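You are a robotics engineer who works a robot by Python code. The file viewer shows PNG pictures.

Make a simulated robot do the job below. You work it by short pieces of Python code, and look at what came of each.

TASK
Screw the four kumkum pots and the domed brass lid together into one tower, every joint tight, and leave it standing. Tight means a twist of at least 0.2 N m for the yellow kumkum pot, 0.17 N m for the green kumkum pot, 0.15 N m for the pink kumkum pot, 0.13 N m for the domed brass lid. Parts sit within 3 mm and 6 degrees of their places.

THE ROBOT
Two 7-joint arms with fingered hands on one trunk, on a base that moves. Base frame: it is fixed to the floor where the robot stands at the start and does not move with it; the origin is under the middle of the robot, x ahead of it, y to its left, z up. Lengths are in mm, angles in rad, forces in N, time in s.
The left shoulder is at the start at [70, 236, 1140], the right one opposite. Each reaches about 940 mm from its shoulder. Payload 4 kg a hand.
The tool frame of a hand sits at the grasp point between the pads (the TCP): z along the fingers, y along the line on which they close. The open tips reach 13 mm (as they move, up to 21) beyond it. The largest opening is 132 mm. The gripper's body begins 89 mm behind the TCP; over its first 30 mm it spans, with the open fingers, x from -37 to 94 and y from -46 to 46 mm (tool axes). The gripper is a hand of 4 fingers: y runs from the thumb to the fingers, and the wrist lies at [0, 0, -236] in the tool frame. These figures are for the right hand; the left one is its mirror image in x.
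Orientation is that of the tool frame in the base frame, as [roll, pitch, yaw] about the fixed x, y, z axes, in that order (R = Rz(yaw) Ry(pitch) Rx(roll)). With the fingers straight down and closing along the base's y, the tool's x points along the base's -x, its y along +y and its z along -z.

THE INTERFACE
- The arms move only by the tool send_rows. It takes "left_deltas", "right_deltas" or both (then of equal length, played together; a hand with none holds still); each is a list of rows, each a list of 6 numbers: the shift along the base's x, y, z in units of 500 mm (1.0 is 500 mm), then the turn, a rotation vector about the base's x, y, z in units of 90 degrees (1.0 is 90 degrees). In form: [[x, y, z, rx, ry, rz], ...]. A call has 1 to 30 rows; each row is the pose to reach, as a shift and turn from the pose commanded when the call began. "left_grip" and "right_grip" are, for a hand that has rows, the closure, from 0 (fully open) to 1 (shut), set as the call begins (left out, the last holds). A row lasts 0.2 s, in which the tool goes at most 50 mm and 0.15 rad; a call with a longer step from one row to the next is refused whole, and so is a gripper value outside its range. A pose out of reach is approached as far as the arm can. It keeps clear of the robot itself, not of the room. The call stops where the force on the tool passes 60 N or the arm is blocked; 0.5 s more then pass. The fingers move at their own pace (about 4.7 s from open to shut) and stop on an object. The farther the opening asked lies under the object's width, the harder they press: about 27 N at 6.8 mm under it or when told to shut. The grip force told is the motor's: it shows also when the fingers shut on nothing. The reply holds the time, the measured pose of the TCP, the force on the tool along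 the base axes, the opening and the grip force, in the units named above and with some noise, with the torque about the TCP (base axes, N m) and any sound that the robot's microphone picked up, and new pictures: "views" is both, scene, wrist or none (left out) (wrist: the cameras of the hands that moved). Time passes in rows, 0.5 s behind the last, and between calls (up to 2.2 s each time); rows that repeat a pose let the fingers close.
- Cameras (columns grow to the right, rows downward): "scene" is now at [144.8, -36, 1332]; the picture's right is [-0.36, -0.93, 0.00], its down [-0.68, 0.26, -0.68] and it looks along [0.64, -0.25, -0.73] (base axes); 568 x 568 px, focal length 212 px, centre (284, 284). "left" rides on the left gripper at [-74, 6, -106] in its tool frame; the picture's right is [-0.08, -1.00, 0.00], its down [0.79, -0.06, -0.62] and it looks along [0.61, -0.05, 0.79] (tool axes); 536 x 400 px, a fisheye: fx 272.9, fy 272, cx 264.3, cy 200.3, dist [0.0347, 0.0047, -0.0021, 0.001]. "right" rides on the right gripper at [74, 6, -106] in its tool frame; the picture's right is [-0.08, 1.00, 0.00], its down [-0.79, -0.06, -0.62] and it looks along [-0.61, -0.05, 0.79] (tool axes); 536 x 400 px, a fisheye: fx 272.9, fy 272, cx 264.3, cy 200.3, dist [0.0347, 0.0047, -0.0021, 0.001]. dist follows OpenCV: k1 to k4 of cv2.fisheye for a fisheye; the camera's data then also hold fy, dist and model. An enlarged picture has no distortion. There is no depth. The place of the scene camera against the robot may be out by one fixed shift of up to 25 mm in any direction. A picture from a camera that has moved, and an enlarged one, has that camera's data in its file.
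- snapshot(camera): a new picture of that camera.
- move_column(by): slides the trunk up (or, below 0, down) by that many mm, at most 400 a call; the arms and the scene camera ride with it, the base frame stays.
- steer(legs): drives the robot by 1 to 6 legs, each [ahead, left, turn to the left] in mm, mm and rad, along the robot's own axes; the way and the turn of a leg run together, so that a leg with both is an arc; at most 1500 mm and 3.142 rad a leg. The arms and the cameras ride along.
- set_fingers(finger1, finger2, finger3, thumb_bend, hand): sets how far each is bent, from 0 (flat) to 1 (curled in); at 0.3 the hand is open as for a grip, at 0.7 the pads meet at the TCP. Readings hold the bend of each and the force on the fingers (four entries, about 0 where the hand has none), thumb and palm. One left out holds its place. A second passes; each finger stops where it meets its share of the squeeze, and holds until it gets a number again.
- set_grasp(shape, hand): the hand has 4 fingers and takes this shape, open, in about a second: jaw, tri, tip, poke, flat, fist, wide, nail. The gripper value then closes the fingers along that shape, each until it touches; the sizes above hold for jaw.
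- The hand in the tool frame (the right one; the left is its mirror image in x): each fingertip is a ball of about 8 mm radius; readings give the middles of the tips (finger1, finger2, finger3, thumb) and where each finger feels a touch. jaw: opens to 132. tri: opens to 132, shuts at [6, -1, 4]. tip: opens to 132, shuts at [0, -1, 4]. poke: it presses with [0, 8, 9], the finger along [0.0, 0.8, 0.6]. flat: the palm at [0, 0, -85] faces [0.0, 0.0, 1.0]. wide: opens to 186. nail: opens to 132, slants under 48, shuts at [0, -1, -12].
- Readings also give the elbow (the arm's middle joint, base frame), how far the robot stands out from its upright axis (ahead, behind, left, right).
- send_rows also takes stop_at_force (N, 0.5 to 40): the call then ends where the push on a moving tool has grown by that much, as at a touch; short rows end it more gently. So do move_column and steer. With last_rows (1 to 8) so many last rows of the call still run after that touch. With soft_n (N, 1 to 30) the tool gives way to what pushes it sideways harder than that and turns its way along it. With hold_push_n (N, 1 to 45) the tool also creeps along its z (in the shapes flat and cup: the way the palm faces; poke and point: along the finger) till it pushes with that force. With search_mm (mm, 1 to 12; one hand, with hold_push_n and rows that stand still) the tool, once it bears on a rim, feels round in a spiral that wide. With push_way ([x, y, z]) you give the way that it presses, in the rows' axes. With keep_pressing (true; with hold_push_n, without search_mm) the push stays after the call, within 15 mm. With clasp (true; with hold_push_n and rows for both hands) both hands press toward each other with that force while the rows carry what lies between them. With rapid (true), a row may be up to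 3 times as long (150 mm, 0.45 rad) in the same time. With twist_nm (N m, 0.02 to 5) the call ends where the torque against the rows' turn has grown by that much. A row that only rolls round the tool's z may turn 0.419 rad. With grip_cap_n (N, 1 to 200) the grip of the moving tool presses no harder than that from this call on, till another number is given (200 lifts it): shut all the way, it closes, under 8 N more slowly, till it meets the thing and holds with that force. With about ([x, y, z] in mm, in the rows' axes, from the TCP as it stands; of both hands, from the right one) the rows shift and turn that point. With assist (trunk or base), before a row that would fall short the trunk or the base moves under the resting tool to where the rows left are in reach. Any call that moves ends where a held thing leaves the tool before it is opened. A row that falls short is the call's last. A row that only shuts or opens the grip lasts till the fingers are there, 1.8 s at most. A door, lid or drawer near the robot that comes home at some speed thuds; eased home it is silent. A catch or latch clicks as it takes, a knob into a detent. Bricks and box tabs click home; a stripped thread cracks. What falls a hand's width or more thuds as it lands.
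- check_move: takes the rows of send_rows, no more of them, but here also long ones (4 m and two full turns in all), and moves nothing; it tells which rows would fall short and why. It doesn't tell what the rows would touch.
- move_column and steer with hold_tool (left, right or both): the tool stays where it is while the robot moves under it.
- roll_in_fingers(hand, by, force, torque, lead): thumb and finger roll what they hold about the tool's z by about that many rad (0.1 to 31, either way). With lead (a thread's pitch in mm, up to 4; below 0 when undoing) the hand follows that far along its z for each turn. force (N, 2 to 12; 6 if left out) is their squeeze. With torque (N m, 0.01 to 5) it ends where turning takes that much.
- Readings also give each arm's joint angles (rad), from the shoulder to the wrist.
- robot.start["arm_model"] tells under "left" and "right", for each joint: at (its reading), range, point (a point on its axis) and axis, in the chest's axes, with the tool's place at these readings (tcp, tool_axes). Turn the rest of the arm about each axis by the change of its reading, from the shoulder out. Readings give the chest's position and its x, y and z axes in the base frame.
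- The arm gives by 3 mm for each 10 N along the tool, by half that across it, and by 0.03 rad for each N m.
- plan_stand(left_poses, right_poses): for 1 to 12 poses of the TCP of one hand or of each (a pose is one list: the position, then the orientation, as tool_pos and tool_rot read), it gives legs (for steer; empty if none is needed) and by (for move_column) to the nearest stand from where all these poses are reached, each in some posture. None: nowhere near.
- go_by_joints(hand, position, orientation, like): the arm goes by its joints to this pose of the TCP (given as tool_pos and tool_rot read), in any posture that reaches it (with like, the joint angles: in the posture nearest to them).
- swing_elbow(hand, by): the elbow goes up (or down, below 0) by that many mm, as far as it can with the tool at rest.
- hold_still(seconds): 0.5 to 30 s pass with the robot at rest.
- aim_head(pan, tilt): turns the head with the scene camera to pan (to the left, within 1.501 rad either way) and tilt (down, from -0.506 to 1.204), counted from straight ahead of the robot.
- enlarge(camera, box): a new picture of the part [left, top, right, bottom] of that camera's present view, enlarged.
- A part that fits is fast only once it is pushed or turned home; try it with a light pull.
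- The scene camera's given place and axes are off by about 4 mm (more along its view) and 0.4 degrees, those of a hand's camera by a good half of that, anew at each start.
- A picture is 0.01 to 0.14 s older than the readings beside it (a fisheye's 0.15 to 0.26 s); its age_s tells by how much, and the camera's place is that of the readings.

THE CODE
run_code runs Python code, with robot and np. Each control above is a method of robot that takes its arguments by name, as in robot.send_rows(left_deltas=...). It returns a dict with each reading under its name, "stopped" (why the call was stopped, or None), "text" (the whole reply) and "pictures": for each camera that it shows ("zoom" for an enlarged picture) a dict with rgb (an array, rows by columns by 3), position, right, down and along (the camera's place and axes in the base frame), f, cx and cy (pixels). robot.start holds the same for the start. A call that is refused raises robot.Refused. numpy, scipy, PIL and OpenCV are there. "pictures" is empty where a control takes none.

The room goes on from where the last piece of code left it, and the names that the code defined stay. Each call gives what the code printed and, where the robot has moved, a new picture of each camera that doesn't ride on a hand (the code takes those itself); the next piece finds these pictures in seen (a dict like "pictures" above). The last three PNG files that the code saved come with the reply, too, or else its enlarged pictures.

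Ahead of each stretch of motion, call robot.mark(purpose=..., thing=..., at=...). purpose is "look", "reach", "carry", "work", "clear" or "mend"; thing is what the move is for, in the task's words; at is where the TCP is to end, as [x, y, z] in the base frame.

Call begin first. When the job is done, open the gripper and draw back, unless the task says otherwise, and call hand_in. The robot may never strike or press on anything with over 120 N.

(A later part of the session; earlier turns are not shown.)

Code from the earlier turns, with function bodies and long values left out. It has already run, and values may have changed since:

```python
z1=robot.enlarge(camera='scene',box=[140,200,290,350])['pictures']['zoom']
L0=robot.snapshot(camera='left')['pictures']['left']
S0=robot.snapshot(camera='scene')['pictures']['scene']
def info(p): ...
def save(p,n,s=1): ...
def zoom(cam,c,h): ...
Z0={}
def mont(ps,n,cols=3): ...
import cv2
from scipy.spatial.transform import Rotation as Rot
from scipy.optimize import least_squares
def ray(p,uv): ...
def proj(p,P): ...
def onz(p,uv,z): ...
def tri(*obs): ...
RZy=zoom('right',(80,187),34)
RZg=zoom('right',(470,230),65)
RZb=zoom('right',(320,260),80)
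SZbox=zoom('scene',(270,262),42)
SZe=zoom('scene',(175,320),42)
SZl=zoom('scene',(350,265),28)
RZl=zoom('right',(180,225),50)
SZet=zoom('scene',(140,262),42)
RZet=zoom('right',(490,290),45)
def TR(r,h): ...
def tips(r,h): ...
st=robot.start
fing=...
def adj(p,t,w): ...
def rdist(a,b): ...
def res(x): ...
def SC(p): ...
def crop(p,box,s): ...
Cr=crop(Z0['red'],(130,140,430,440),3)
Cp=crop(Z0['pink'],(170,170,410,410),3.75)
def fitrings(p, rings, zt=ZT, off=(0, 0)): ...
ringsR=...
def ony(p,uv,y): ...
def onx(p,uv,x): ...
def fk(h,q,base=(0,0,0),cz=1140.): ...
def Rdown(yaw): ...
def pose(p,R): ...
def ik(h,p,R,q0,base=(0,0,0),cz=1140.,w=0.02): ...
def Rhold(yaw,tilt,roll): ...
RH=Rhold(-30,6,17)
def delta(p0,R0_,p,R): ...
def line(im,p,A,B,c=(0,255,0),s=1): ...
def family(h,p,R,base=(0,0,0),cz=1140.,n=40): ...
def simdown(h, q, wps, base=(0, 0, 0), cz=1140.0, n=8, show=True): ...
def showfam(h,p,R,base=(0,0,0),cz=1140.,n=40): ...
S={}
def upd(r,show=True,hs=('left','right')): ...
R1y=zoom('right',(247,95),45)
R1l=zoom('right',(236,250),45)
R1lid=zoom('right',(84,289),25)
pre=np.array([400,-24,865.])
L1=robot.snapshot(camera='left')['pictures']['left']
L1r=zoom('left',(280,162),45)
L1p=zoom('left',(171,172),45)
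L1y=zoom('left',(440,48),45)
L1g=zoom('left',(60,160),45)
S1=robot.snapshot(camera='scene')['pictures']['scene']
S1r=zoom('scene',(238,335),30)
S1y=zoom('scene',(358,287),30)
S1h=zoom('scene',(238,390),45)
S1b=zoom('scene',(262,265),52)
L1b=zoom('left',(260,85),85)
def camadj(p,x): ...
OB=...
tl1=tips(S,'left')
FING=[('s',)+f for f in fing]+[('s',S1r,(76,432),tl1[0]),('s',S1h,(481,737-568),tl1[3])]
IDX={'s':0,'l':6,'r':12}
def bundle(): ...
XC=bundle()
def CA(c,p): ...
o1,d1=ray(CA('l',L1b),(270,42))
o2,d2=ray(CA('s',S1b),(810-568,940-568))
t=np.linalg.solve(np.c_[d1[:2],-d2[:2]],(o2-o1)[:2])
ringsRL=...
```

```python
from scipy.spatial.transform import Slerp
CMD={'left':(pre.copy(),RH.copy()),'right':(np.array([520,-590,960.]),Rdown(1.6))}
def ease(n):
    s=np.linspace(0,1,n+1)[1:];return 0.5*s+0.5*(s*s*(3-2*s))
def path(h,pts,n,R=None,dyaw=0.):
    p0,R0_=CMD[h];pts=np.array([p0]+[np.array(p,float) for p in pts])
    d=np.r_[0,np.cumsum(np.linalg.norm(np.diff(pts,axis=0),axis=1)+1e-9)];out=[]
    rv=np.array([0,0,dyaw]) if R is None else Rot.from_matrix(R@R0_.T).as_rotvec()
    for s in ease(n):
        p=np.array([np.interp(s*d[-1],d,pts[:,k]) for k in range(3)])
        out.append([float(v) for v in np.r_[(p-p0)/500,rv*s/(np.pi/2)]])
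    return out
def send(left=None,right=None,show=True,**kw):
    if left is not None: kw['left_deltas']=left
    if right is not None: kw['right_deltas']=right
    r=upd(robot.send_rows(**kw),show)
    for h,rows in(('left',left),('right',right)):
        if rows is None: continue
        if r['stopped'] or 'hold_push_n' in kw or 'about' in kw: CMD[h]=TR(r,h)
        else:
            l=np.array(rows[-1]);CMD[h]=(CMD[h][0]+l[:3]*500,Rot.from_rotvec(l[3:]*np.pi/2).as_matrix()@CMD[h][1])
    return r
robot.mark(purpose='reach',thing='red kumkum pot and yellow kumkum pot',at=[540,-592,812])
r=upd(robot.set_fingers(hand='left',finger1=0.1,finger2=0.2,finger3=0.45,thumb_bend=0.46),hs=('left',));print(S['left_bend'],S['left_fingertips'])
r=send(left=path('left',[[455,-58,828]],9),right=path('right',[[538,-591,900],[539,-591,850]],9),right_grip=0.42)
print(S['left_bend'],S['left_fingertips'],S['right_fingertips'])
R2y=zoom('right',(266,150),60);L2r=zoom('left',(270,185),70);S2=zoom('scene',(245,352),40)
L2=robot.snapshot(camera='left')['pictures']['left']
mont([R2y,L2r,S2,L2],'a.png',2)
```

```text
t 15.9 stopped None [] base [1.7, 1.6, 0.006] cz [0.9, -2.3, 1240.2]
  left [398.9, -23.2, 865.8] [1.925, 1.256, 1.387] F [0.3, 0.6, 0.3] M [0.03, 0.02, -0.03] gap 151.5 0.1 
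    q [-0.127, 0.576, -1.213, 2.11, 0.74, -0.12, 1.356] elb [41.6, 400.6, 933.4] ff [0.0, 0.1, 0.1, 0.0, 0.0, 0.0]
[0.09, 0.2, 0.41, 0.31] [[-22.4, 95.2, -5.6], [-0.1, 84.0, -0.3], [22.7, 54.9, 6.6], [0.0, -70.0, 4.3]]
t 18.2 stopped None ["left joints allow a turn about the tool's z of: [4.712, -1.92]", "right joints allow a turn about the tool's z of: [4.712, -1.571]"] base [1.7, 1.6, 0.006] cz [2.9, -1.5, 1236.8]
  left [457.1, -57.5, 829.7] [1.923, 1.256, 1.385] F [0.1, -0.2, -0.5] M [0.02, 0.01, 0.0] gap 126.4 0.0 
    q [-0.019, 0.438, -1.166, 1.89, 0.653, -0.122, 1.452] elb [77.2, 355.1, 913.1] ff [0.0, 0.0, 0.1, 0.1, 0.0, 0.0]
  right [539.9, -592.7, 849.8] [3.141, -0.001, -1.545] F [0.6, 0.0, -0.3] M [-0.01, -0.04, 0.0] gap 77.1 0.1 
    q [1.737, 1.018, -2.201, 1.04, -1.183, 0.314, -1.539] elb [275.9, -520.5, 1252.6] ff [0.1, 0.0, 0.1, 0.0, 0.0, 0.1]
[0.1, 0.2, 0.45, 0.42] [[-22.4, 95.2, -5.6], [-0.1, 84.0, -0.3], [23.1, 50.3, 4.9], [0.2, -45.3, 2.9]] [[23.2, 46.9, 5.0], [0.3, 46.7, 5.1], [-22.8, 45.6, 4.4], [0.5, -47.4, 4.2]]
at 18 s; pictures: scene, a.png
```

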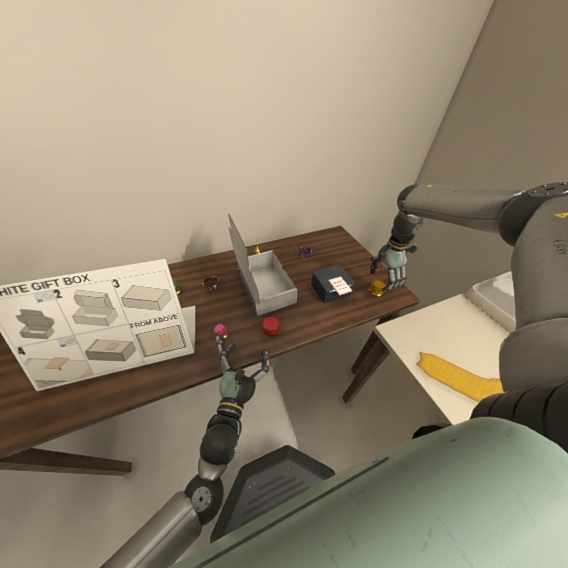

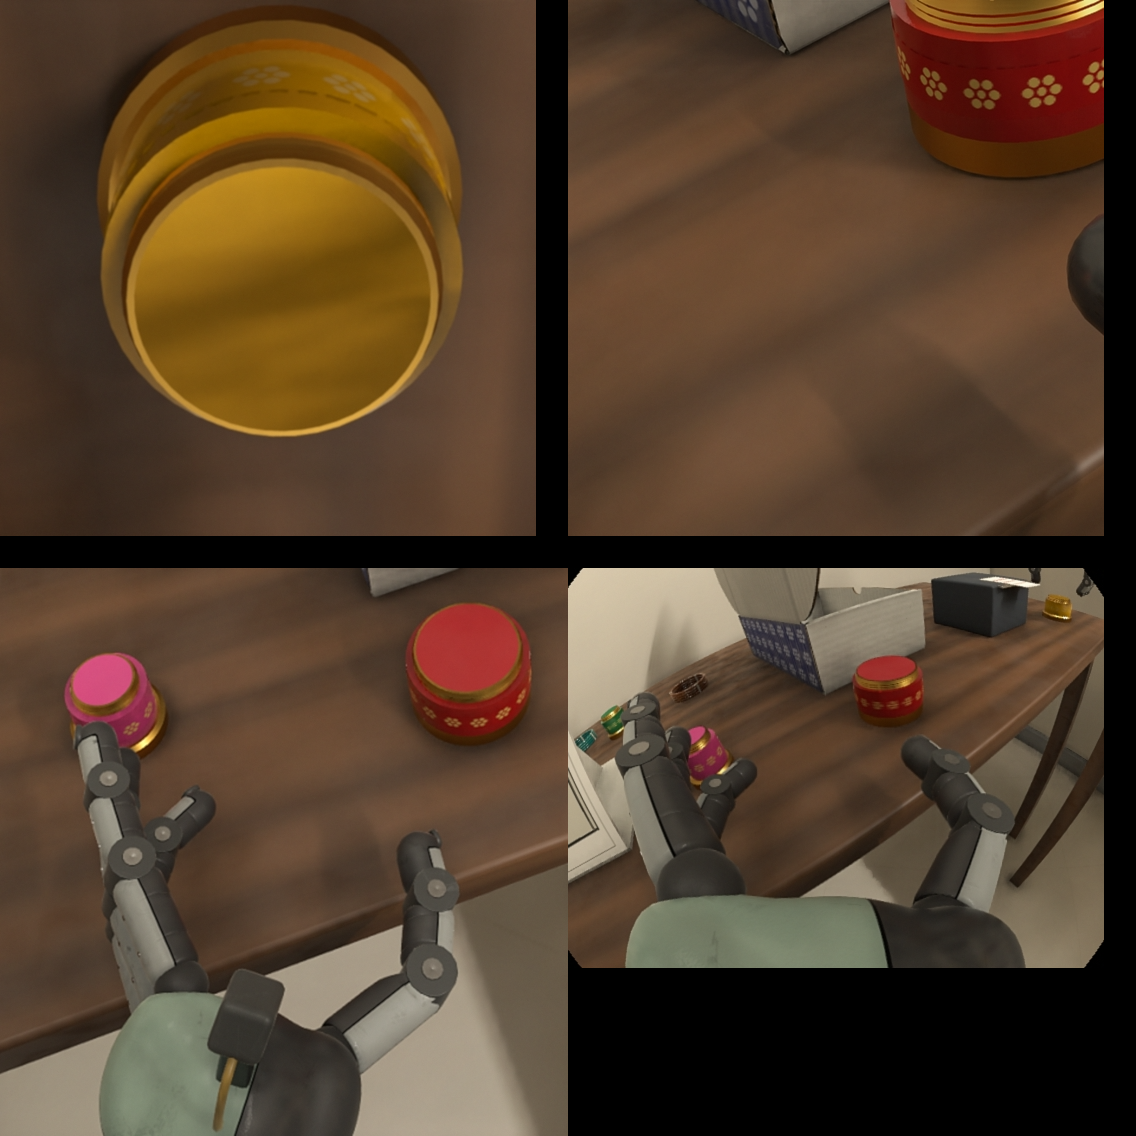

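```python
print(r['text'])
L2r=zoom('left',(320,122),48);S2r=zoom('scene',(271,326),24)
def tool_plane(p,uv,h,x,S_=None):
    pp,RR=TR(S_ or S,h);o,d=ray(p,uv);o=RR.T@(o-pp);d=RR.T@d;return (o+d*(x-o[0])/d[0]).round()
s2=CA('s',S2)
print('f1 b0.1',[tool_plane(s2,np.array(u)-(0,568),'left',-33) for u in [(97,740),(109,778),(132,856),(182,982)]])
print('f3 b0.45',[tool_plane(s2,np.array(u)-(0,568),'left',14) for u in [(198,806),(163,833)]])
print('th',[tool_plane(s2,np.array(u)-(0,568),'left',-10) for u in [(417,850),(436,888),(432,968),(340,1050)]])
l2=CA('l',L2)
print('f1',[tool_plane(l2,np.array(u)-(568,568),'left',-33) for u in [(638,709),(639,748)]],'th',[tool_plane(l2,np.array(u)-(568,568),'left',-10) for u in [(952,760),(989,810)]],'f3',tool_plane(l2,(718-568,787-568),'left',13))
print('b0.3 f1',[tool_plane(CA('l',L0),np.array(u)/2,'left',-33,st) for u in [(207,266),(177,348)]],'th',[tool_plane(CA('l',L0),np.array(u)/2,'left',-10,st) for u in [(828,390),(833,478)]])
R2=robot.snapshot(camera='right')['pictures']['right'];S2h=zoom('scene',(392,262),42)
mont([L2r,S2r,R2,S2h],'a.png',2)
```

```text
t: 18.2
left_tool_pos: [457.1, -57.5, 829.7]
left_tool_rot: [1.923, 1.256, 1.385]
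left_wrist_force: [0.1, -0.2, -0.5]
left_moment: [0.02, 0.01, 0.0]
left_finger_gap: 126.4
left_gripper_force: 0.0
left_shape: fingers
left_bend: [0.1, 0.2, 0.45, 0.42]
left_finger forces: [0.0, 0.0, 0.1, 0.1, 0.0, 0.0]
left_fingertips: [[-22.4, 95.2, -5.6], [-0.1, 84.0, -0.3], [23.1, 50.3, 4.9], [0.2, -45.3, 2.9]]
left_joint angles: [-0.019, 0.438, -1.166, 1.89, 0.653, -0.122, 1.452]
left_elbow: [77.2, 355.1, 913.1]
right_tool_pos: [539.9, -592.7, 849.8]
right_tool_rot: [3.141, -0.001, -1.545]
right_wrist_force: [0.6, 0.0, -0.3]
right_moment: [-0.01, -0.04, 0.0]
right_finger_gap: 77.1
right_gripper_force: 0.1
right_shape: jaw
right_bend: [0.47, 0.47, 0.47, 0.46]
right_finger forces: [0.1, 0.0, 0.1, 0.0, 0.0, 0.1]
right_fingertips: [[23.2, 46.9, 5.0], [0.3, 46.7, 5.1], [-22.8, 45.6, 4.4], [0.5, -47.4, 4.2]]
right_joint angles: [1.737, 1.018, -2.201, 1.04, -1.183, 0.314, -1.539]
right_elbow: [275.9, -520.5, 1252.6]
left joints allow a turn about the tool's z of: [4.712, -1.92]
right joints allow a turn about the tool's z of: [4.712, -1.571]
trunk travel left (down, up): [-719.0, 221.0]
robot x, y, heading: [1.7, 1.6, 0.006]
stands out: [617.0, 288.0, 428.0, 692.0]
chest position: [2.9, -1.5, 1236.8]
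chest axes: [[1.0, 0.0, -0.0024], [0.0, 1.0, 0.0016], [0.0024, -0.0016, 1.0]]
head pan, tilt: [-0.37, 0.815]
f1 b0.1 [array([-33.,  94., -13.]), array([-33.,  83., -27.]), array([-33.,  64., -54.]), array([-33.,  31., -93.])]
f3 b0.45 [array([14., 50., -0.]), array([ 14.,  59., -16.])]
th [array([-10., -42.,  -3.]), array([-10., -53., -17.]), array([-10., -59., -50.]), array([-10., -32., -90.])]
f1 [array([-33.,  74., -31.]), array([-33.,  57., -55.])] th [array([-10., -51., -19.]), array([-10., -56., -49.])] f3 [ 13.  53. -20.]
b0.3 f1 [array([-33.,  64., -21.]), array([-33.,  54., -49.])] th [array([-10., -69., -16.]), array([-10., -56., -45.])]
at 18 s; pictures: a.png
```

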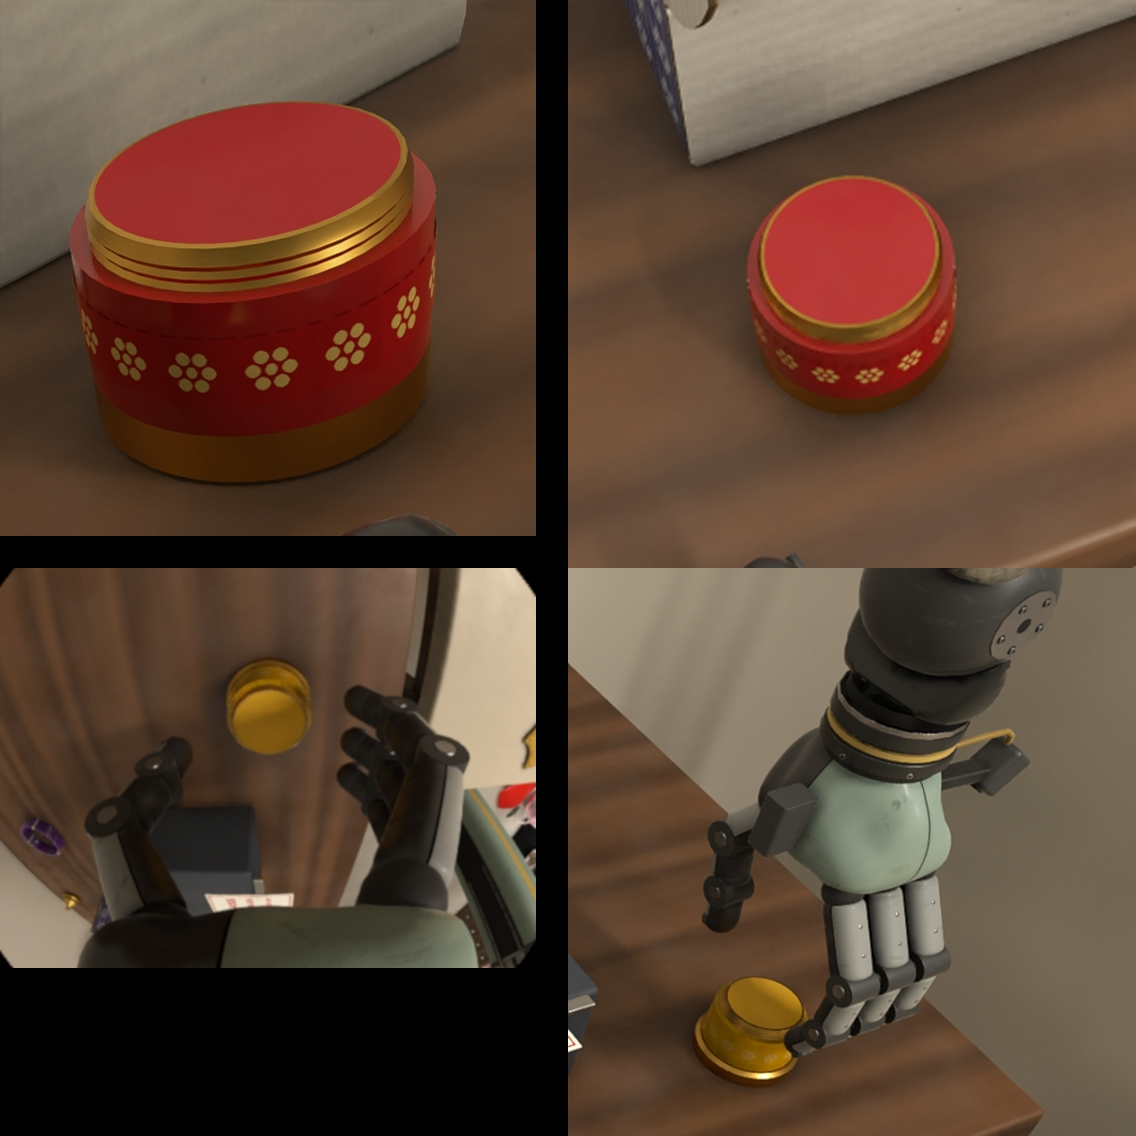

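```python
rR2=dict(bot=[(105,430),(150,468),(230,483),(310,475),(380,447),(425,398)],
 sk=[(98,385),(140,420),(230,436),(310,427),(380,398),(428,350)],
 sh=[(71,238),(90,275),(140,296),(210,303),(300,289),(380,252),(425,215),(436,185),(425,158)],
 top=[(87,203),(110,165),(190,120),(295,101),(370,111),(408,146),(385,185),(300,229),(190,249),(115,238)])
rY2=dict(bot=[(150,55),(210,17),(280,4),(350,19),(410,62)],
 sh=[(101,270),(120,345),(462,270),(445,345),(130,190),(200,128),(280,107),(360,126),(430,185)],
 top=[(127,295),(150,225),(210,174),(283,159),(360,177),(418,230),(438,295),(415,365),(355,419),(280,436),(205,419),(148,367)])
for zt in (774,778,782):
    fitrings(L2r,rR2,zt);fitrings(CA('l',L2r),rR2,zt);print(onz(CA('s',S2r),(850-568,251),zt+39))
OB['redtop2']=[('l',L2r,(246,169.5)),('s',S2r,(850-568,250.5))]
OB['yellowtop'].append(('r',R2y,(283,307)))
OB['boxFLbot'].append(('s',S2r,(694-568,165)))
def circ(p,pts,z=None,D=None):
    def f(x):
        zz=z if z is not None else x[2]; rr=D/2 if D is not None else x[2]
        return [np.linalg.norm(onz(p,u,zz)[:2]-x[:2])-rr for u in pts]
    c=onz(p,np.mean(pts,0),z or 820)
    s=least_squares(f,[c[0],c[1],20 if z is not None else 820]);return s.x.round(1),s.fun.std().round(2)
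y1=[(150,322),(175,245),(270,198),(360,240),(389,320),(355,405),(272,441),(185,408)]
for z in (814,818,822):
    print(z,circ(R2y,rY2['top'],z),circ(CA('r',R2y),rY2['top'],z),circ(R1y,y1,z),circ(CA('r',R1y),y1,z))
```

```text
centre [ 531.5 -151.3] {'bot': (np.float64(58.8), 0), 'sk': (np.float64(58.9), np.float64(9.7)), 'sh': (np.float64(58.9), np.float64(34.5)), 'top': (np.float64(49.9), np.float64(40.7))} rms 0.46
centre [ 529.3 -149.6] {'bot': (np.float64(59.0), 0), 'sk': (np.float64(59.1), np.float64(9.7)), 'sh': (np.float64(59.1), np.float64(34.6)), 'top': (np.float64(50.1), np.float64(40.9))} rms 0.47
[ 527.166 -145.818  813.   ]
centre [ 526.7 -147.5] {'bot': (np.float64(57.1), 0), 'sk': (np.float64(57.2), np.float64(9.4)), 'sh': (np.float64(57.2), np.float64(33.5)), 'top': (np.float64(48.5), np.float64(39.5))} rms 0.45
centre [ 524.5 -145.9] {'bot': (np.float64(57.3), 0), 'sk': (np.float64(57.4), np.float64(9.4)), 'sh': (np.float64(57.4), np.float64(33.6)), 'top': (np.float64(48.6), np.float64(39.7))} rms 0.45
[ 524.664 -145.173  817.   ]
centre [ 521.8 -143.7] {'bot': (np.float64(55.4), 0), 'sk': (np.float64(55.5), np.float64(9.1)), 'sh': (np.float64(55.5), np.float64(32.5)), 'top': (np.float64(47.0), np.float64(38.4))} rms 0.43
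centre [ 519.6 -142.1] {'bot': (np.float64(55.6), 0), 'sk': (np.float64(55.7), np.float64(9.1)), 'sh': (np.float64(55.7), np.float64(32.6)), 'top': (np.float64(47.2), np.float64(38.5))} rms 0.44
[ 522.162 -144.527  821.   ]
814 (array([ 538.6, -588.5,   21.8]), np.float64(0.11)) (array([ 539.2, -589.5,   22.3]), np.float64(0.11)) (array([ 539.4, -588.9,   21.7]), np.float64(0.39)) (array([ 540.3, -590.7,   22. ]), np.float64(0.39))
818 (array([ 538.6, -590.7,   21.2]), np.float64(0.1)) (array([ 539.1, -591.7,   21.6]), np.float64(0.1)) (array([ 539. , -590.1,   21.4]), np.float64(0.38)) (array([ 540. , -591.9,   21.6]), np.float64(0.39))
822 (array([ 538.5, -592.9,   20.6]), np.float64(0.1)) (array([ 539.1, -593.9,   21. ]), np.float64(0.1)) (array([ 538.7, -591.4,   21. ]), np.float64(0.38)) (array([ 539.7, -593.1,   21.3]), np.float64(0.38))
at 18 s; pictures: none, as the robot has not moved
```

```python
ZT=777.
RG=Rhold(-10,4,15);GL=np.array([11.5,0,4.5])
pg=np.array([526,-147,ZT+19])-RG@GL;print(pg)
robot.mark(purpose='reach',thing='red kumkum pot and yellow kumkum pot',at=[float(v) for v in pg.round()])
lrows=path('left',[[458,-115,820],pg-48*RG[:,2]+[0,0,3],pg],14,R=RG)
rrows=path('right',[[538.3,-590,808]],14)
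print(robot.check_move(left_deltas=lrows,right_deltas=rrows)['text'])
r=send(left=lrows,right=rrows)
print(tips(S,'left').round(),tips(S,'right').round())
L3=robot.snapshot(camera='left')['pictures']['left'];R3=robot.snapshot(camera='right')['pictures']['right']
R3y=zoom('right',(266,200),70);L3r=zoom('left',(268,185),80);S3=zoom('scene',(272,345),45);S3h=zoom('scene',(385,275),30)
mont([R3y,L3r,S3,R3,L3,S3h],'a.png',3)
```

```text
[ 521.825 -149.286  807.395]
every row is in reach
left fingertips at the last pose, as now bent (base frame): [[534.0, -64.0, 855.0], [537.0, -70.0, 829.0], [535.0, -97.0, 798.0], [516.0, -192.0, 796.0]]
right fingertips at the last pose, as now bent (base frame): [[493.0, -614.0, 803.0], [492.0, -591.0, 803.0], [492.0, -568.0, 803.0], [586.0, -589.0, 804.0]]
t 22.8 stopped None ["left joints allow a turn about the tool's z of: [4.887, 0.0]", "right joints allow a turn about the tool's z of: [4.887, -1.571]"] base [1.7, 1.6, 0.006] cz [2.6, -2.8, 1241.0]
  left [522.2, -148.6, 806.5] [1.83, 1.299, 1.648] F [0.0, 0.2, 0.4] M [0.01, -0.03, 0.0] gap 126.4 0.1 
    q [0.187, -0.103, -1.356, 1.227, 1.14, -0.133, 1.559] elb [141.5, 167.5, 902.8] ff [0.0, 0.0, 0.0, 0.1, 0.0, 0.1]
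  right [538.8, -589.8, 807.3] [3.141, -0.003, -1.545] F [-0.3, 0.0, -0.9] M [0.02, 0.0, -0.01] gap 77.1 0.1 
    q [1.632, 1.0, -2.187, 1.014, -1.093, 0.312, -1.515] elb [279.8, -517.7, 1232.8] ff [0.0, 0.0, 0.1, 0.0, 0.0, 0.0]
[[ 535.  -63.  853.]
 [ 537.  -69.  828.]
 [ 536.  -96.  797.]
 [ 517. -192.  794.]] [[ 493. -614.  802.]
 [ 492. -591.  802.]
 [ 493. -568.  803.]
 [ 586. -589.  803.]]
at 23 s; pictures: scene, a.png
```

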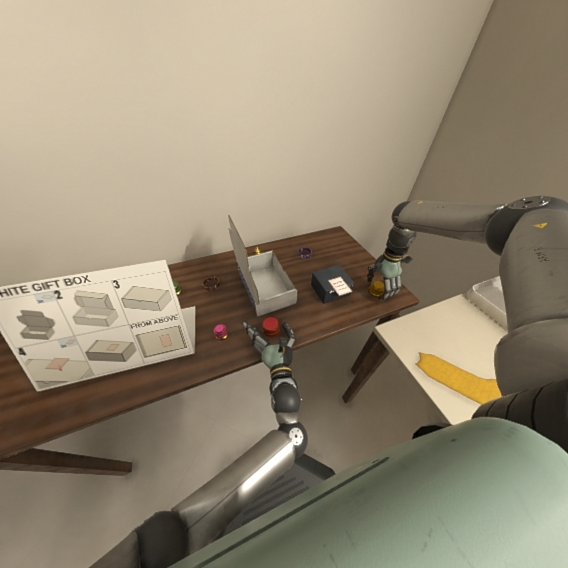

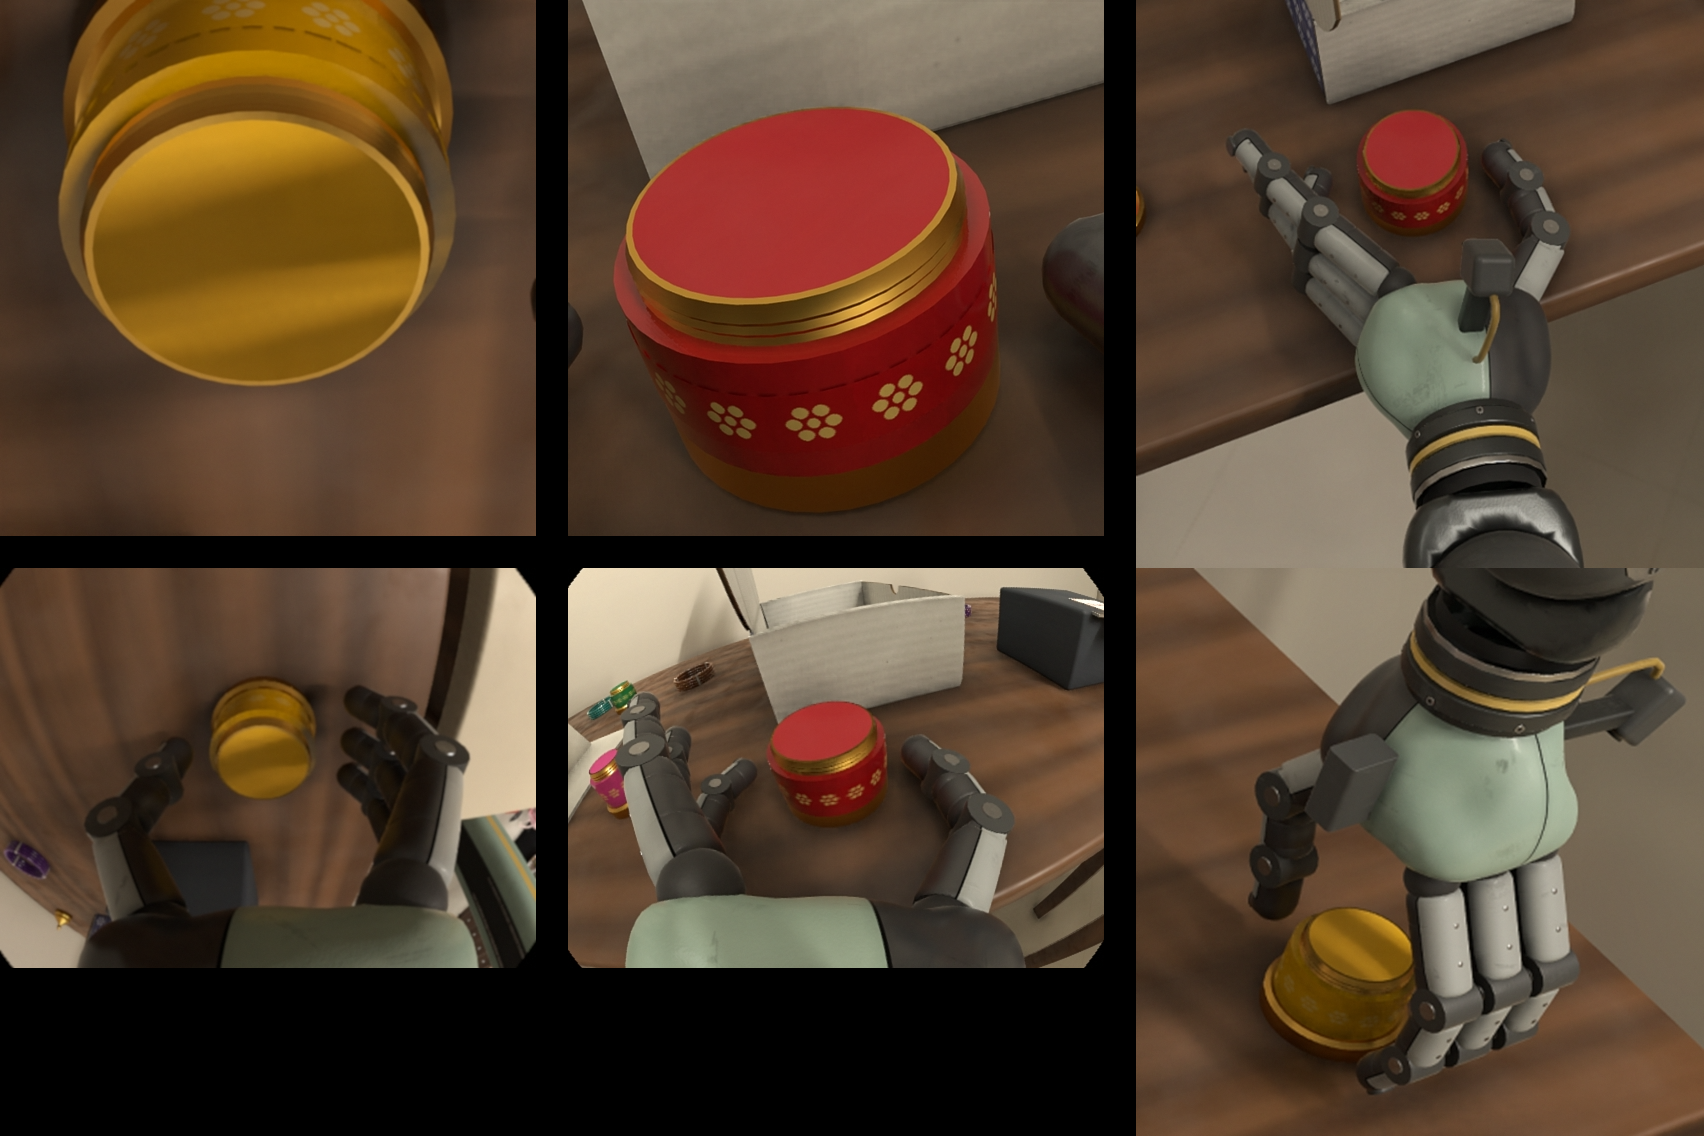

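```python
y3=[(84,250),(105,180),(170,127),(256,111),(340,126),(405,178),(429,248),(405,320),(340,370),(258,386),(175,371),(110,323)]
for z in (812,815,818,821):
    print(z,circ(R3y,y3,z),circ(R2y,rY2['top'],z),'|',circ(CA('r',R3y),y3,z),circ(CA('r',R2y),rY2['top'],z))
r3=np.array([(626,232),(655,175),(740,124),(835,107),(915,125),(957,177),(930,238),(850,286),(745,306),(660,287)])-(568,0)
for z in (812,815,818,821):
    print(z,circ(L3r,r3,z),circ(L2r,rR2['top'],z),circ(L1r,ringsRL['top'],z),'|',circ(CA('l',L3r),r3,z),circ(CA('l',L2r),rR2['top'],z))
print(proj(L3,tips(S,'left'))+(568,568),proj(CA('l',L3),tips(S,'left'))+(568,568),proj(R3,tips(S,'right'))+(0,568))
Lt=zoom('left',(362,190),30);Lf=zoom('left',(170,212),30);Rt=zoom('right',(172,190),30);Rf=zoom('right',(362,175),58)
def drawtips(p,h):
    im=p['rgb'].copy()
    for t in tips(S,h):
        d=t-p['position'];n=d/np.linalg.norm(d);a=np.cross(n,[0,0,1.]);a/=np.linalg.norm(a);b=np.cross(n,a)
        uv=proj(p,[t+8*(np.cos(u)*a+np.sin(u)*b) for u in np.linspace(0,6.283,40)])
        cv2.polylines(im,[(uv*16).astype(np.int32)],True,(0,255,0),1,cv2.LINE_AA,4)
    return im
mont([drawtips(Lt,'left'),drawtips(Lf,'left'),drawtips(Rt,'right'),drawtips(Rf,'right')],'a.png',2)
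```

```text
812 (array([ 538.2, -586.3,   22.1]), np.float64(0.1)) (array([ 538.6, -587.4,   22.1]), np.float64(0.11)) | (array([ 538.8, -586.6,   22.8]), np.float64(0.11)) (array([ 539.2, -588.4,   22.6]), np.float64(0.11))
815 (array([ 538. , -588.6,   21.5]), np.float64(0.1)) (array([ 538.6, -589.1,   21.6]), np.float64(0.1)) | (array([ 538.7, -588.9,   22.1]), np.float64(0.1)) (array([ 539.2, -590.1,   22.1]), np.float64(0.11))
818 (array([ 537.9, -590.9,   20.8]), np.float64(0.1)) (array([ 538.6, -590.7,   21.2]), np.float64(0.1)) | (array([ 538.6, -591.2,   21.5]), np.float64(0.1)) (array([ 539.1, -591.7,   21.6]), np.float64(0.1))
821 (array([ 537.8, -593.2,   20.2]), np.float64(0.1)) (array([ 538.5, -592.4,   20.7]), np.float64(0.1)) | (array([ 538.4, -593.5,   20.8]), np.float64(0.1)) (array([ 539.1, -593.4,   21.2]), np.float64(0.1))
812 (array([ 535.2, -147.1,   26.6]), np.float64(0.32)) (array([ 536.3, -154.8,   25.7]), np.float64(0.69)) (array([498.9, -81.3,  26. ]), np.float64(0.53)) | (array([ 532.2, -146.2,   26.7]), np.float64(0.32)) (array([ 534.4, -153.3,   25.8]), np.float64(0.7))
815 (array([ 530.5, -147. ,   25.5]), np.float64(0.31)) (array([ 531.2, -150.8,   24.9]), np.float64(0.67)) (array([494.7, -79.3,  25.4]), np.float64(0.52)) | (array([ 527.5, -146.2,   25.6]), np.float64(0.31)) (array([ 529.2, -149.3,   25. ]), np.float64(0.67))
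818 (array([ 525.8, -147. ,   24.4]), np.float64(0.3)) (array([ 526. , -146.8,   24.1]), np.float64(0.65)) (array([490.6, -77.2,  24.9]), np.float64(0.51)) | (array([ 522.8, -146.1,   24.5]), np.float64(0.29)) (array([ 524. , -145.3,   24.2]), np.float64(0.65))
821 (array([ 521. , -146.9,   23.3]), np.float64(0.28)) (array([ 520.8, -142.8,   23.3]), np.float64(0.63)) (array([486.4, -75.2,  24.3]), np.float64(0.5)) | (array([ 518.1, -146. ,   23.4]), np.float64(0.28)) (array([ 518.8, -141.3,   23.5]), np.float64(0.63))
[[633.954 709.217]
 [668.507 742.803]
 [736.893 775.116]
 [919.866 753.776]] [[638.358 705.589]
 [671.948 738.904]
 [739.003 771.006]
 [918.729 749.945]] [[360.278 701.314]
 [354.782 743.1  ]
 [347.998 779.248]
 [169.261 755.585]]
at 23 s; pictures: a.png
```

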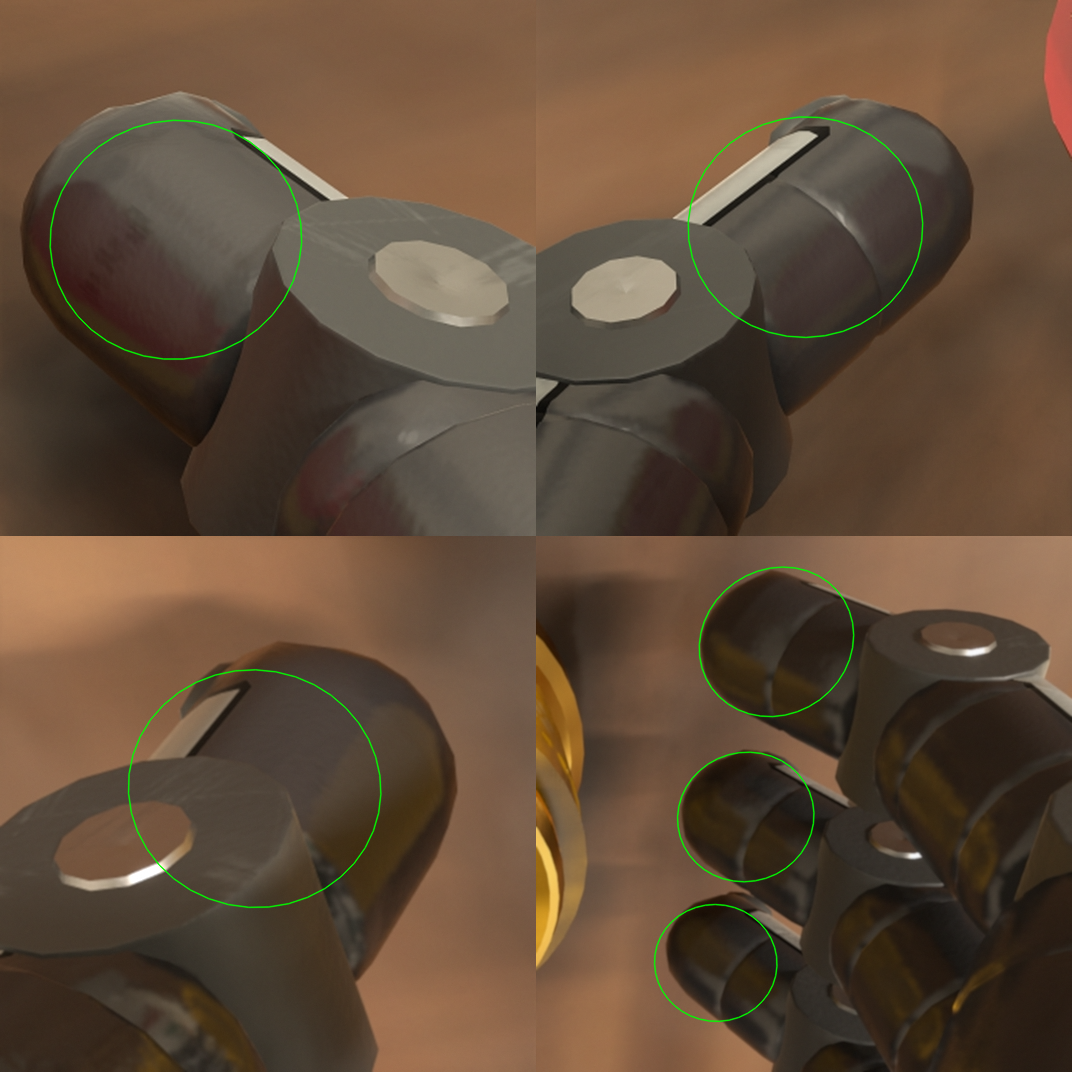

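```python
robot.mark(purpose='reach',thing='red kumkum pot and yellow kumkum pot',at=[float(v) for v in pg.round()])
r=upd(robot.set_fingers(hand='left',finger1=0.0,finger2=0.03,finger3=0.6,thumb_bend=0.57),hs=('left',));print(S['left_bend'],S['left_fingertips'])
Z6=[0.]*6
r=send(right=[Z6],right_grip=0.8,grip_cap_n=12)
print(r['text'])
L4=robot.snapshot(camera='left')['pictures']['left'];R4=robot.snapshot(camera='right')['pictures']['right']
R4y=zoom('right',(266,180),75);L4r=zoom('left',(268,185),80);S4=zoom('scene',(272,345),45);S4h=zoom('scene',(385,275),30)
mont([R4y,L4r,S4,R4,L4,S4h],'a.png',3)
```

```text
t 24.0 stopped None [] base [1.7, 1.6, 0.006] cz [2.8, -2.9, 1240.9]
  left [522.3, -148.7, 806.3] [1.832, 1.295, 1.647] F [0.6, -0.5, -0.4] M [0.0, 0.0, 0.0] gap 118.0 9.7 
    q [0.187, -0.105, -1.356, 1.227, 1.14, -0.133, 1.557] elb [141.5, 167.5, 902.8] ff [0.0, 0.1, 9.4, 0.0, 9.8, 0.1]
[0.0, 0.03, 0.52, 0.56] [[-22.8, 102.2, -12.6], [0.3, 100.3, -11.5], [22.9, 36.6, 7.0], [0.1, -28.6, 1.1]]
t 25.7 stopped None ["right joints allow a turn about the tool's z of: [4.887, -1.571]"] base [1.7, 1.6, 0.006] cz [2.9, -2.8, 1240.9]
  left [522.4, -148.6, 806.3] [1.833, 1.299, 1.647] F [0.0, -0.2, -0.3] M [0.01, 0.01, 0.0] gap 115.5 10.4 
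    q [0.187, -0.103, -1.356, 1.227, 1.14, -0.133, 1.559] elb [141.5, 167.5, 902.8] ff [0.1, 0.0, 10.5, 0.0, 10.5, 0.0]
  right [539.0, -589.6, 807.1] [3.139, -0.001, -1.545] F [0.7, 0.4, 0.7] M [-0.03, -0.01, -0.03] gap 41.7 12.0 
    q [1.63, 0.998, -2.187, 1.014, -1.093, 0.312, -1.515] elb [279.8, -517.7, 1232.8] ff [1.9, 7.1, 0.4, 0.1, 9.6, 0.0]
t: 25.7
left_tool_pos: [522.4, -148.6, 806.3]
left_tool_rot: [1.833, 1.299, 1.647]
left_wrist_force: [0.0, -0.2, -0.3]
left_mean force: [0.14, -0.06, 0.07]
left_moment: [0.01, 0.01, 0.0]
left_finger_gap: 115.5
left_gripper_force: 10.4
left_shape: fingers
left_bend: [0.0, 0.03, 0.51, 0.56]
left_finger forces: [0.1, 0.0, 10.5, 0.0, 10.5, 0.0]
left_fingertips: [[-22.8, 102.2, -12.6], [0.3, 100.3, -11.5], [23.0, 39.7, 6.8], [-0.8, -26.2, 0.3]]
left_touch: [-, -, [22.1, 33.7, 5.6], [1.6, -18.6, -0.1]]
left_joint angles: [0.187, -0.103, -1.356, 1.227, 1.14, -0.133, 1.559]
left_elbow: [141.5, 167.5, 902.8]
right_tool_pos: [539.0, -589.6, 807.1]
right_tool_rot: [3.139, -0.001, -1.545]
right_wrist_force: [0.7, 0.4, 0.7]
right_mean force: [0.16, -0.16, 0.4]
right_moment: [-0.03, -0.01, -0.03]
right_finger_gap: 41.7
right_gripper_force: 12.0
right_shape: jaw
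right_bend: [0.6, 0.56, 0.62, 0.56]
right_finger forces: [1.9, 7.1, 0.4, 0.1, 9.6, 0.0]
right_fingertips: [[23.3, 25.4, 4.1], [0.5, 31.8, 4.7], [-22.9, 22.8, 3.4], [0.3, -30.4, 2.8]]
right_touch: [[19.1, 19.5, 3.1], [-0.1, 26.8, 5.2], [-17.1, 18.1, 3.7], [-0.4, -23.9, 2.3]]
right_joint angles: [1.63, 0.998, -2.187, 1.014, -1.093, 0.312, -1.515]
right_elbow: [279.8, -517.7, 1232.8]
right joints allow a turn about the tool's z of: [4.887, -1.571]
trunk travel left (down, up): [-719.0, 221.0]
robot x, y, heading: [1.7, 1.6, 0.006]
stands out: [609.0, 288.0, 296.0, 690.0]
chest position: [2.9, -2.8, 1240.9]
chest axes: [[1.0, 0.0, -0.0029], [0.0, 1.0, 0.0024], [0.0029, -0.0024, 1.0]]
head pan, tilt: [-0.37, 0.815]
at 26 s; pictures: scene, a.png
```

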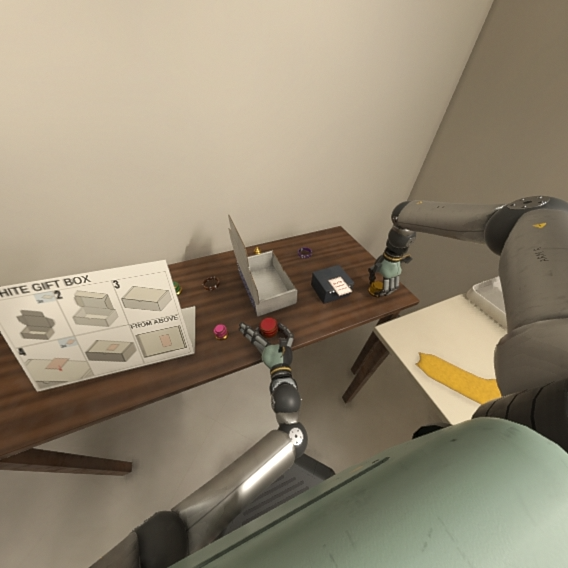

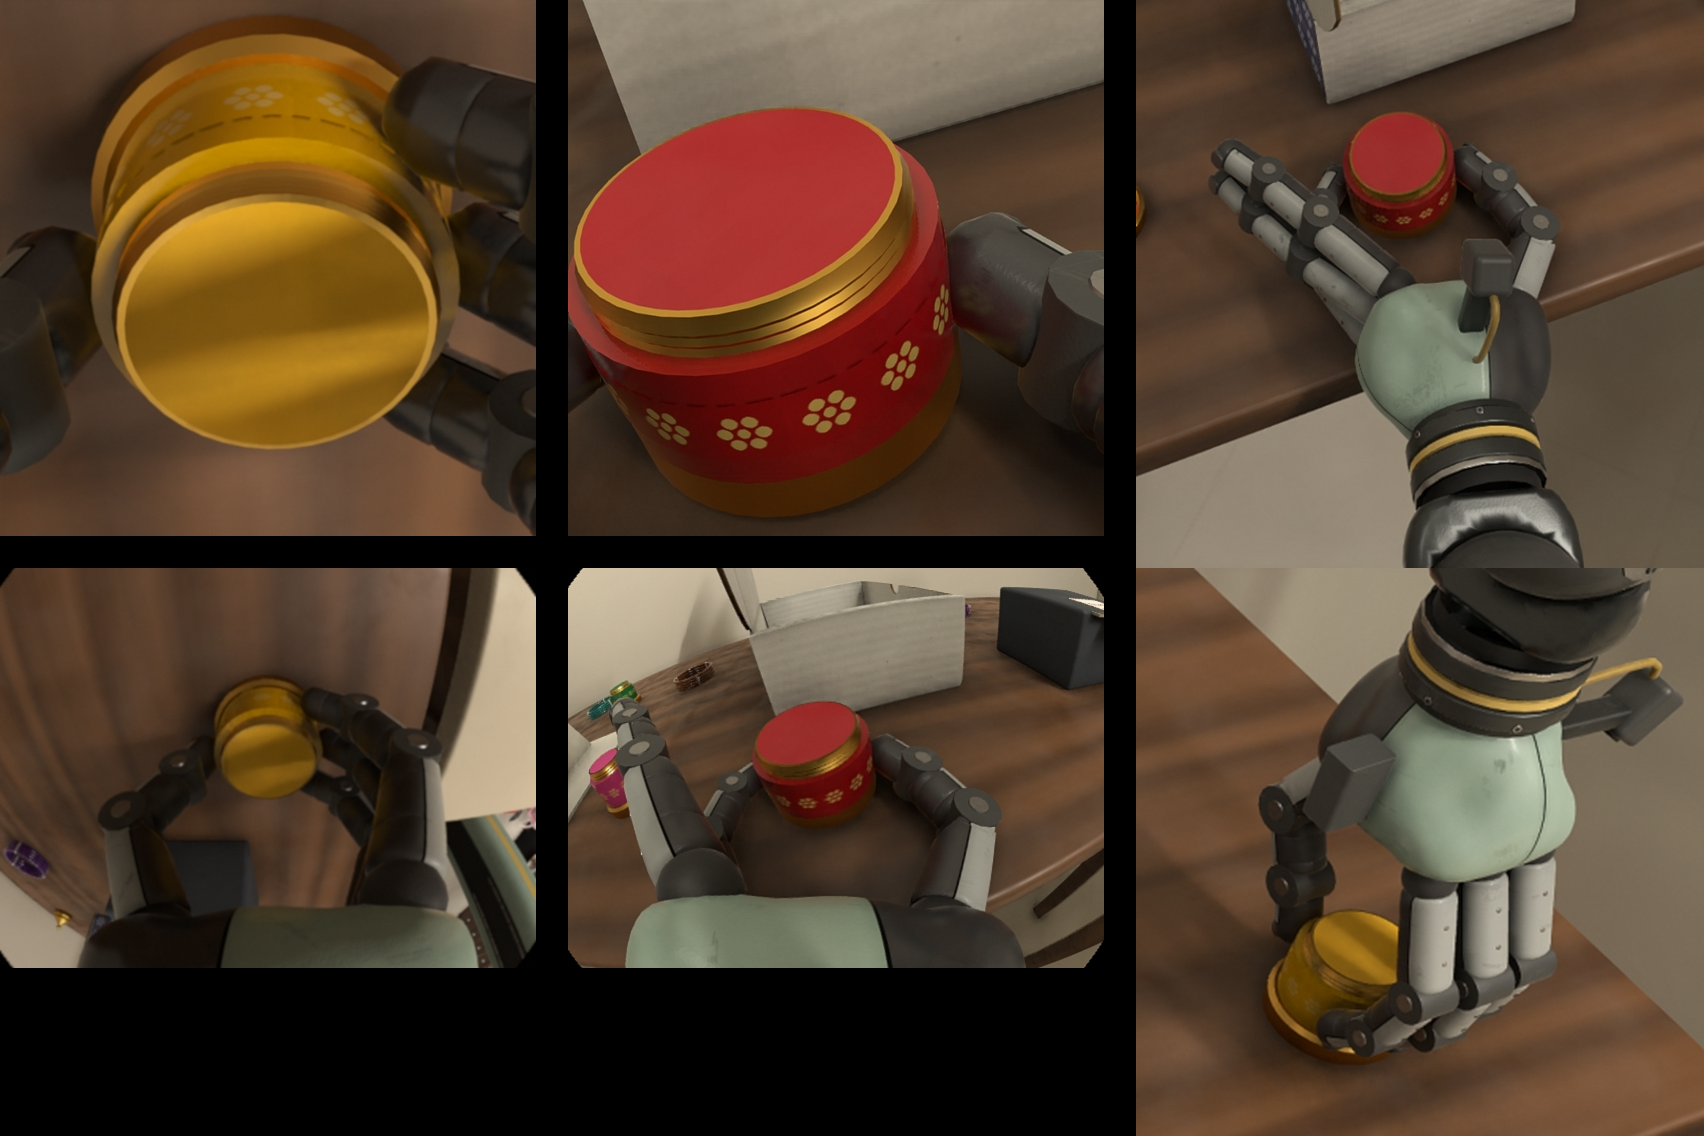

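```python
def axes_of(a):
    a=np.array(a,float);a/=np.linalg.norm(a);u=np.cross([0,1,0],a);u/=np.linalg.norm(u);return u,np.cross(a,u),a
def ringpts(c,tilt,r,z,ang):
    u,v,a=axes_of([tilt[0],tilt[1],1]);return np.array(c)+z*a+r*(np.outer(np.cos(ang),u)+np.outer(np.sin(ang),v))
def ringres(p,c,tilt,r,z,uvs):
    u,v,a=axes_of([tilt[0],tilt[1],1]);cc=np.array(c)+z*a;out=[]
    for uv in uvs:
        o,d=ray(p,uv);Pt=o+d*((cc-o)@a)/(d@a);w=Pt-cc;n=w/np.linalg.norm(w);t=np.cross(a,n);m=np.cross(t,d);m/=np.linalg.norm(m)
        out.append((np.linalg.norm(w)-r)*abs(n@m))
    return out
def fitpose(obs,model,c0,free_tilt=True):
    def f(x):
        r=[]
        for p,rings in obs:
            for k,uvs in rings.items(): r+=ringres(p,x[:3],x[3:5] if free_tilt else (0,0),*model[k],uvs)
        return r+list(x[3:5]*.01)
    s=least_squares(f,np.r_[c0,0,0],x_scale=[1,1,1,.01,.01]);return s.x,s.fun.std()
def off(d,o): return {k:np.array(v,float)-o for k,v in d.items()}
MR=dict(bot=(28.8,0),sk=(28.9,9.5),sh=(28.8,33.4),top=(24.5,39.6))
r3d=off(dict(top=r3+(568,0),sh=[(615,272),(635,320),(690,352),(770,362),(860,342),(940,290),(982,230),(985,190)],sk=[(680,430),(730,465),(810,476),(890,459),(960,417),(995,365)],bot=[(700,475),(750,504),(820,513),(890,500),(950,468),(992,410)]),(568,0))
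r4d=off(dict(top=[(574,246),(603,186),(690,128),(795,108),(870,124),(904,172),(878,238),(795,295),(685,319),(605,301)],sh=[(580,338),(640,370),(720,375),(810,348),(890,290),(932,225),(934,185)],sk=[(630,440),(690,477),(760,482),(840,463),(910,418),(955,350)],bot=[(660,487),(710,511),(775,518),(850,502),(910,465),(955,405)]),(568,0))
print(fitpose([(L3r,r3d)],MR,[526,-147,778]));print(fitpose([(L4r,r4d)],MR,[526,-147,778]));print(fitpose([(L2r,rR2)],MR,[526,-147,778]));print(fitpose([(L1r,{k:v for k,v in ringsRL.items() if k in MR})],MR,[490,-77,778]))
print('R f1',[tool_plane(R4,np.array(u)-(0,568),'right',34) for u in [(358,702),(417,742)]],'R th',[tool_plane(R4,np.array(u)-(0,568),'right',11) for u in [(178,763),(120,808)]])
print('L f1',[tool_plane(L4,np.array(u)-(568,568),'left',-34) for u in [(627,716),(639,748)]],[tool_plane(CA('s',S4),np.array(u)-(1136,0),'left',-34) for u in [(1266,169),(1321,210)]])
print('R f3 scene',[tool_plane(CA('s',S4h),np.array(u)-(1136,568),'right',-34) for u in [(1357,1040),(1404,1003)]])
pp,RR=TR(S,'left')
for a,b in [((627,716),(1266,169)),((639,748),(1321,210)),((924,757),(1501,175)),((976,803),(1538,222))]:
    t,e=tri((L4,np.array(a)-568),(CA('s',S4),np.array(b)-(1136,0)));print((RR.T@(t-pp)).round(),e)
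```

```text
(array([ 527.264, -146.918,  777.518,    0.001,   -0.005]), np.float64(0.3058583956852345))
(array([ 527.713, -139.913,  779.137,   -0.02 ,    0.02 ]), np.float64(0.37122039770447957))
(array([ 526.953, -148.41 ,  777.475,    0.016,    0.01 ]), np.float64(0.2139428226585117))
(array([487.964, -76.073, 780.268,   0.001,   0.004]), np.float64(0.29245965021711484))
R f1 [array([ 34.,  37., -19.]), array([ 34.,  48., -46.])] R th [array([ 11., -34., -18.]), array([ 11., -51., -43.])]
L f1 [array([-34.,  74., -34.]), array([-34.,  56., -53.])] [array([-34.,  88., -30.]), array([-34.,  64., -54.])]
R f3 scene [array([-34.,  40., -12.]), array([-34.,  50., -45.])]
[-27.  86. -23.] [1.1, 1.1]
[-29.  62. -48.] [1.5, 1.5]
[-12. -38. -18.] [0.2, 0.2]
[-13. -52. -46.] [1.4, 1.4]
at 26 s; pictures: none, as the robot has not moved
```

```python
T=np.array([481.,0.])
RT=Rhold(-30,4,15);pT=np.r_[T,0]-RT@np.array([11.5,-6,4]);pT[2]=807.5;print(pT)
robot.mark(purpose='carry',thing='red kumkum pot and yellow kumkum pot',at=[481,0,856])
lrows=path('left',[pg+[-3,6,5],[490,-70,813],pT+[1,-8,4],pT],22,R=RT)
rrows=path('right',[[535,-589,835],[510,-575,862],[455,-490,870],[425,-230,868]],22,dyaw=2.5)
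c=robot.check_move(left_deltas=lrows,right_deltas=rrows)['text'];print(c)
if c.startswith('every'):
    r=send(left=lrows,right=rrows);print(S['left_fingertips'],S['right_fingertips'])
    L5=robot.snapshot(camera='left')['pictures']['left'];R5=robot.snapshot(camera='right')['pictures']['right']
    R5y=zoom('right',(266,180),75);L5r=zoom('left',(262,185),80);S5=zoom('scene',(230,352),45);S5h=zoom('scene',(305,325),30)
    mont([R5y,L5r,S5,R5,L5,S5h],'a.png',3)
```

```text
[479.719   3.995 807.5  ]
every row is in reach
left fingertips at the last pose, as now bent (base frame): [[519.0, 88.0, 857.0], [521.0, 93.0, 834.0], [507.0, 39.0, 795.0], [467.0, -18.0, 801.0]]
right fingertips at the last pose, as now bent (base frame): [[459.0, -226.0, 864.0], [451.0, -248.0, 863.0], [430.0, -261.0, 864.0], [400.0, -212.0, 865.0]]
t 31.2 stopped None ["left joints allow a turn about the tool's z of: [5.061, -1.92]", "right joints allow a turn about the tool's z of: [5.76, -0.175]"] base [1.7, 1.6, 0.006] cz [3.8, -0.7, 1241.8]
  left [480.0, 4.5, 809.0] [1.845, 1.297, 1.312] F [0.3, 0.3, -0.8] M [0.01, 0.02, -0.02] gap 116.4 10.5 
    q [0.255, 0.614, -1.478, 1.789, 0.871, -0.086, 1.787] elb [147.3, 408.8, 951.7] ff [0.0, 0.0, 10.5, 0.0, 10.5, 0.1]
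  right [425.0, -228.9, 869.4] [3.141, -0.002, 0.954] F [0.5, 0.3, -0.5] M [0.03, -0.02, -0.02] gap 41.5 12.4 
    q [1.84, 0.81, -2.126, 2.149, -1.169, -0.037, -2.817] elb [323.8, -469.6, 1295.2] ff [1.9, 7.2, 0.6, 0.1, 9.7, 0.0]
[[-23.0, 102.9, -12.2], [0.3, 100.3, -11.5], [23.0, 39.7, 6.8], [-0.8, -26.2, 0.3]] [[23.3, 25.4, 4.1], [0.5, 31.8, 4.7], [-22.9, 22.8, 3.4], [0.3, -30.4, 2.8]]
at 31 s; pictures: scene, a.png
```

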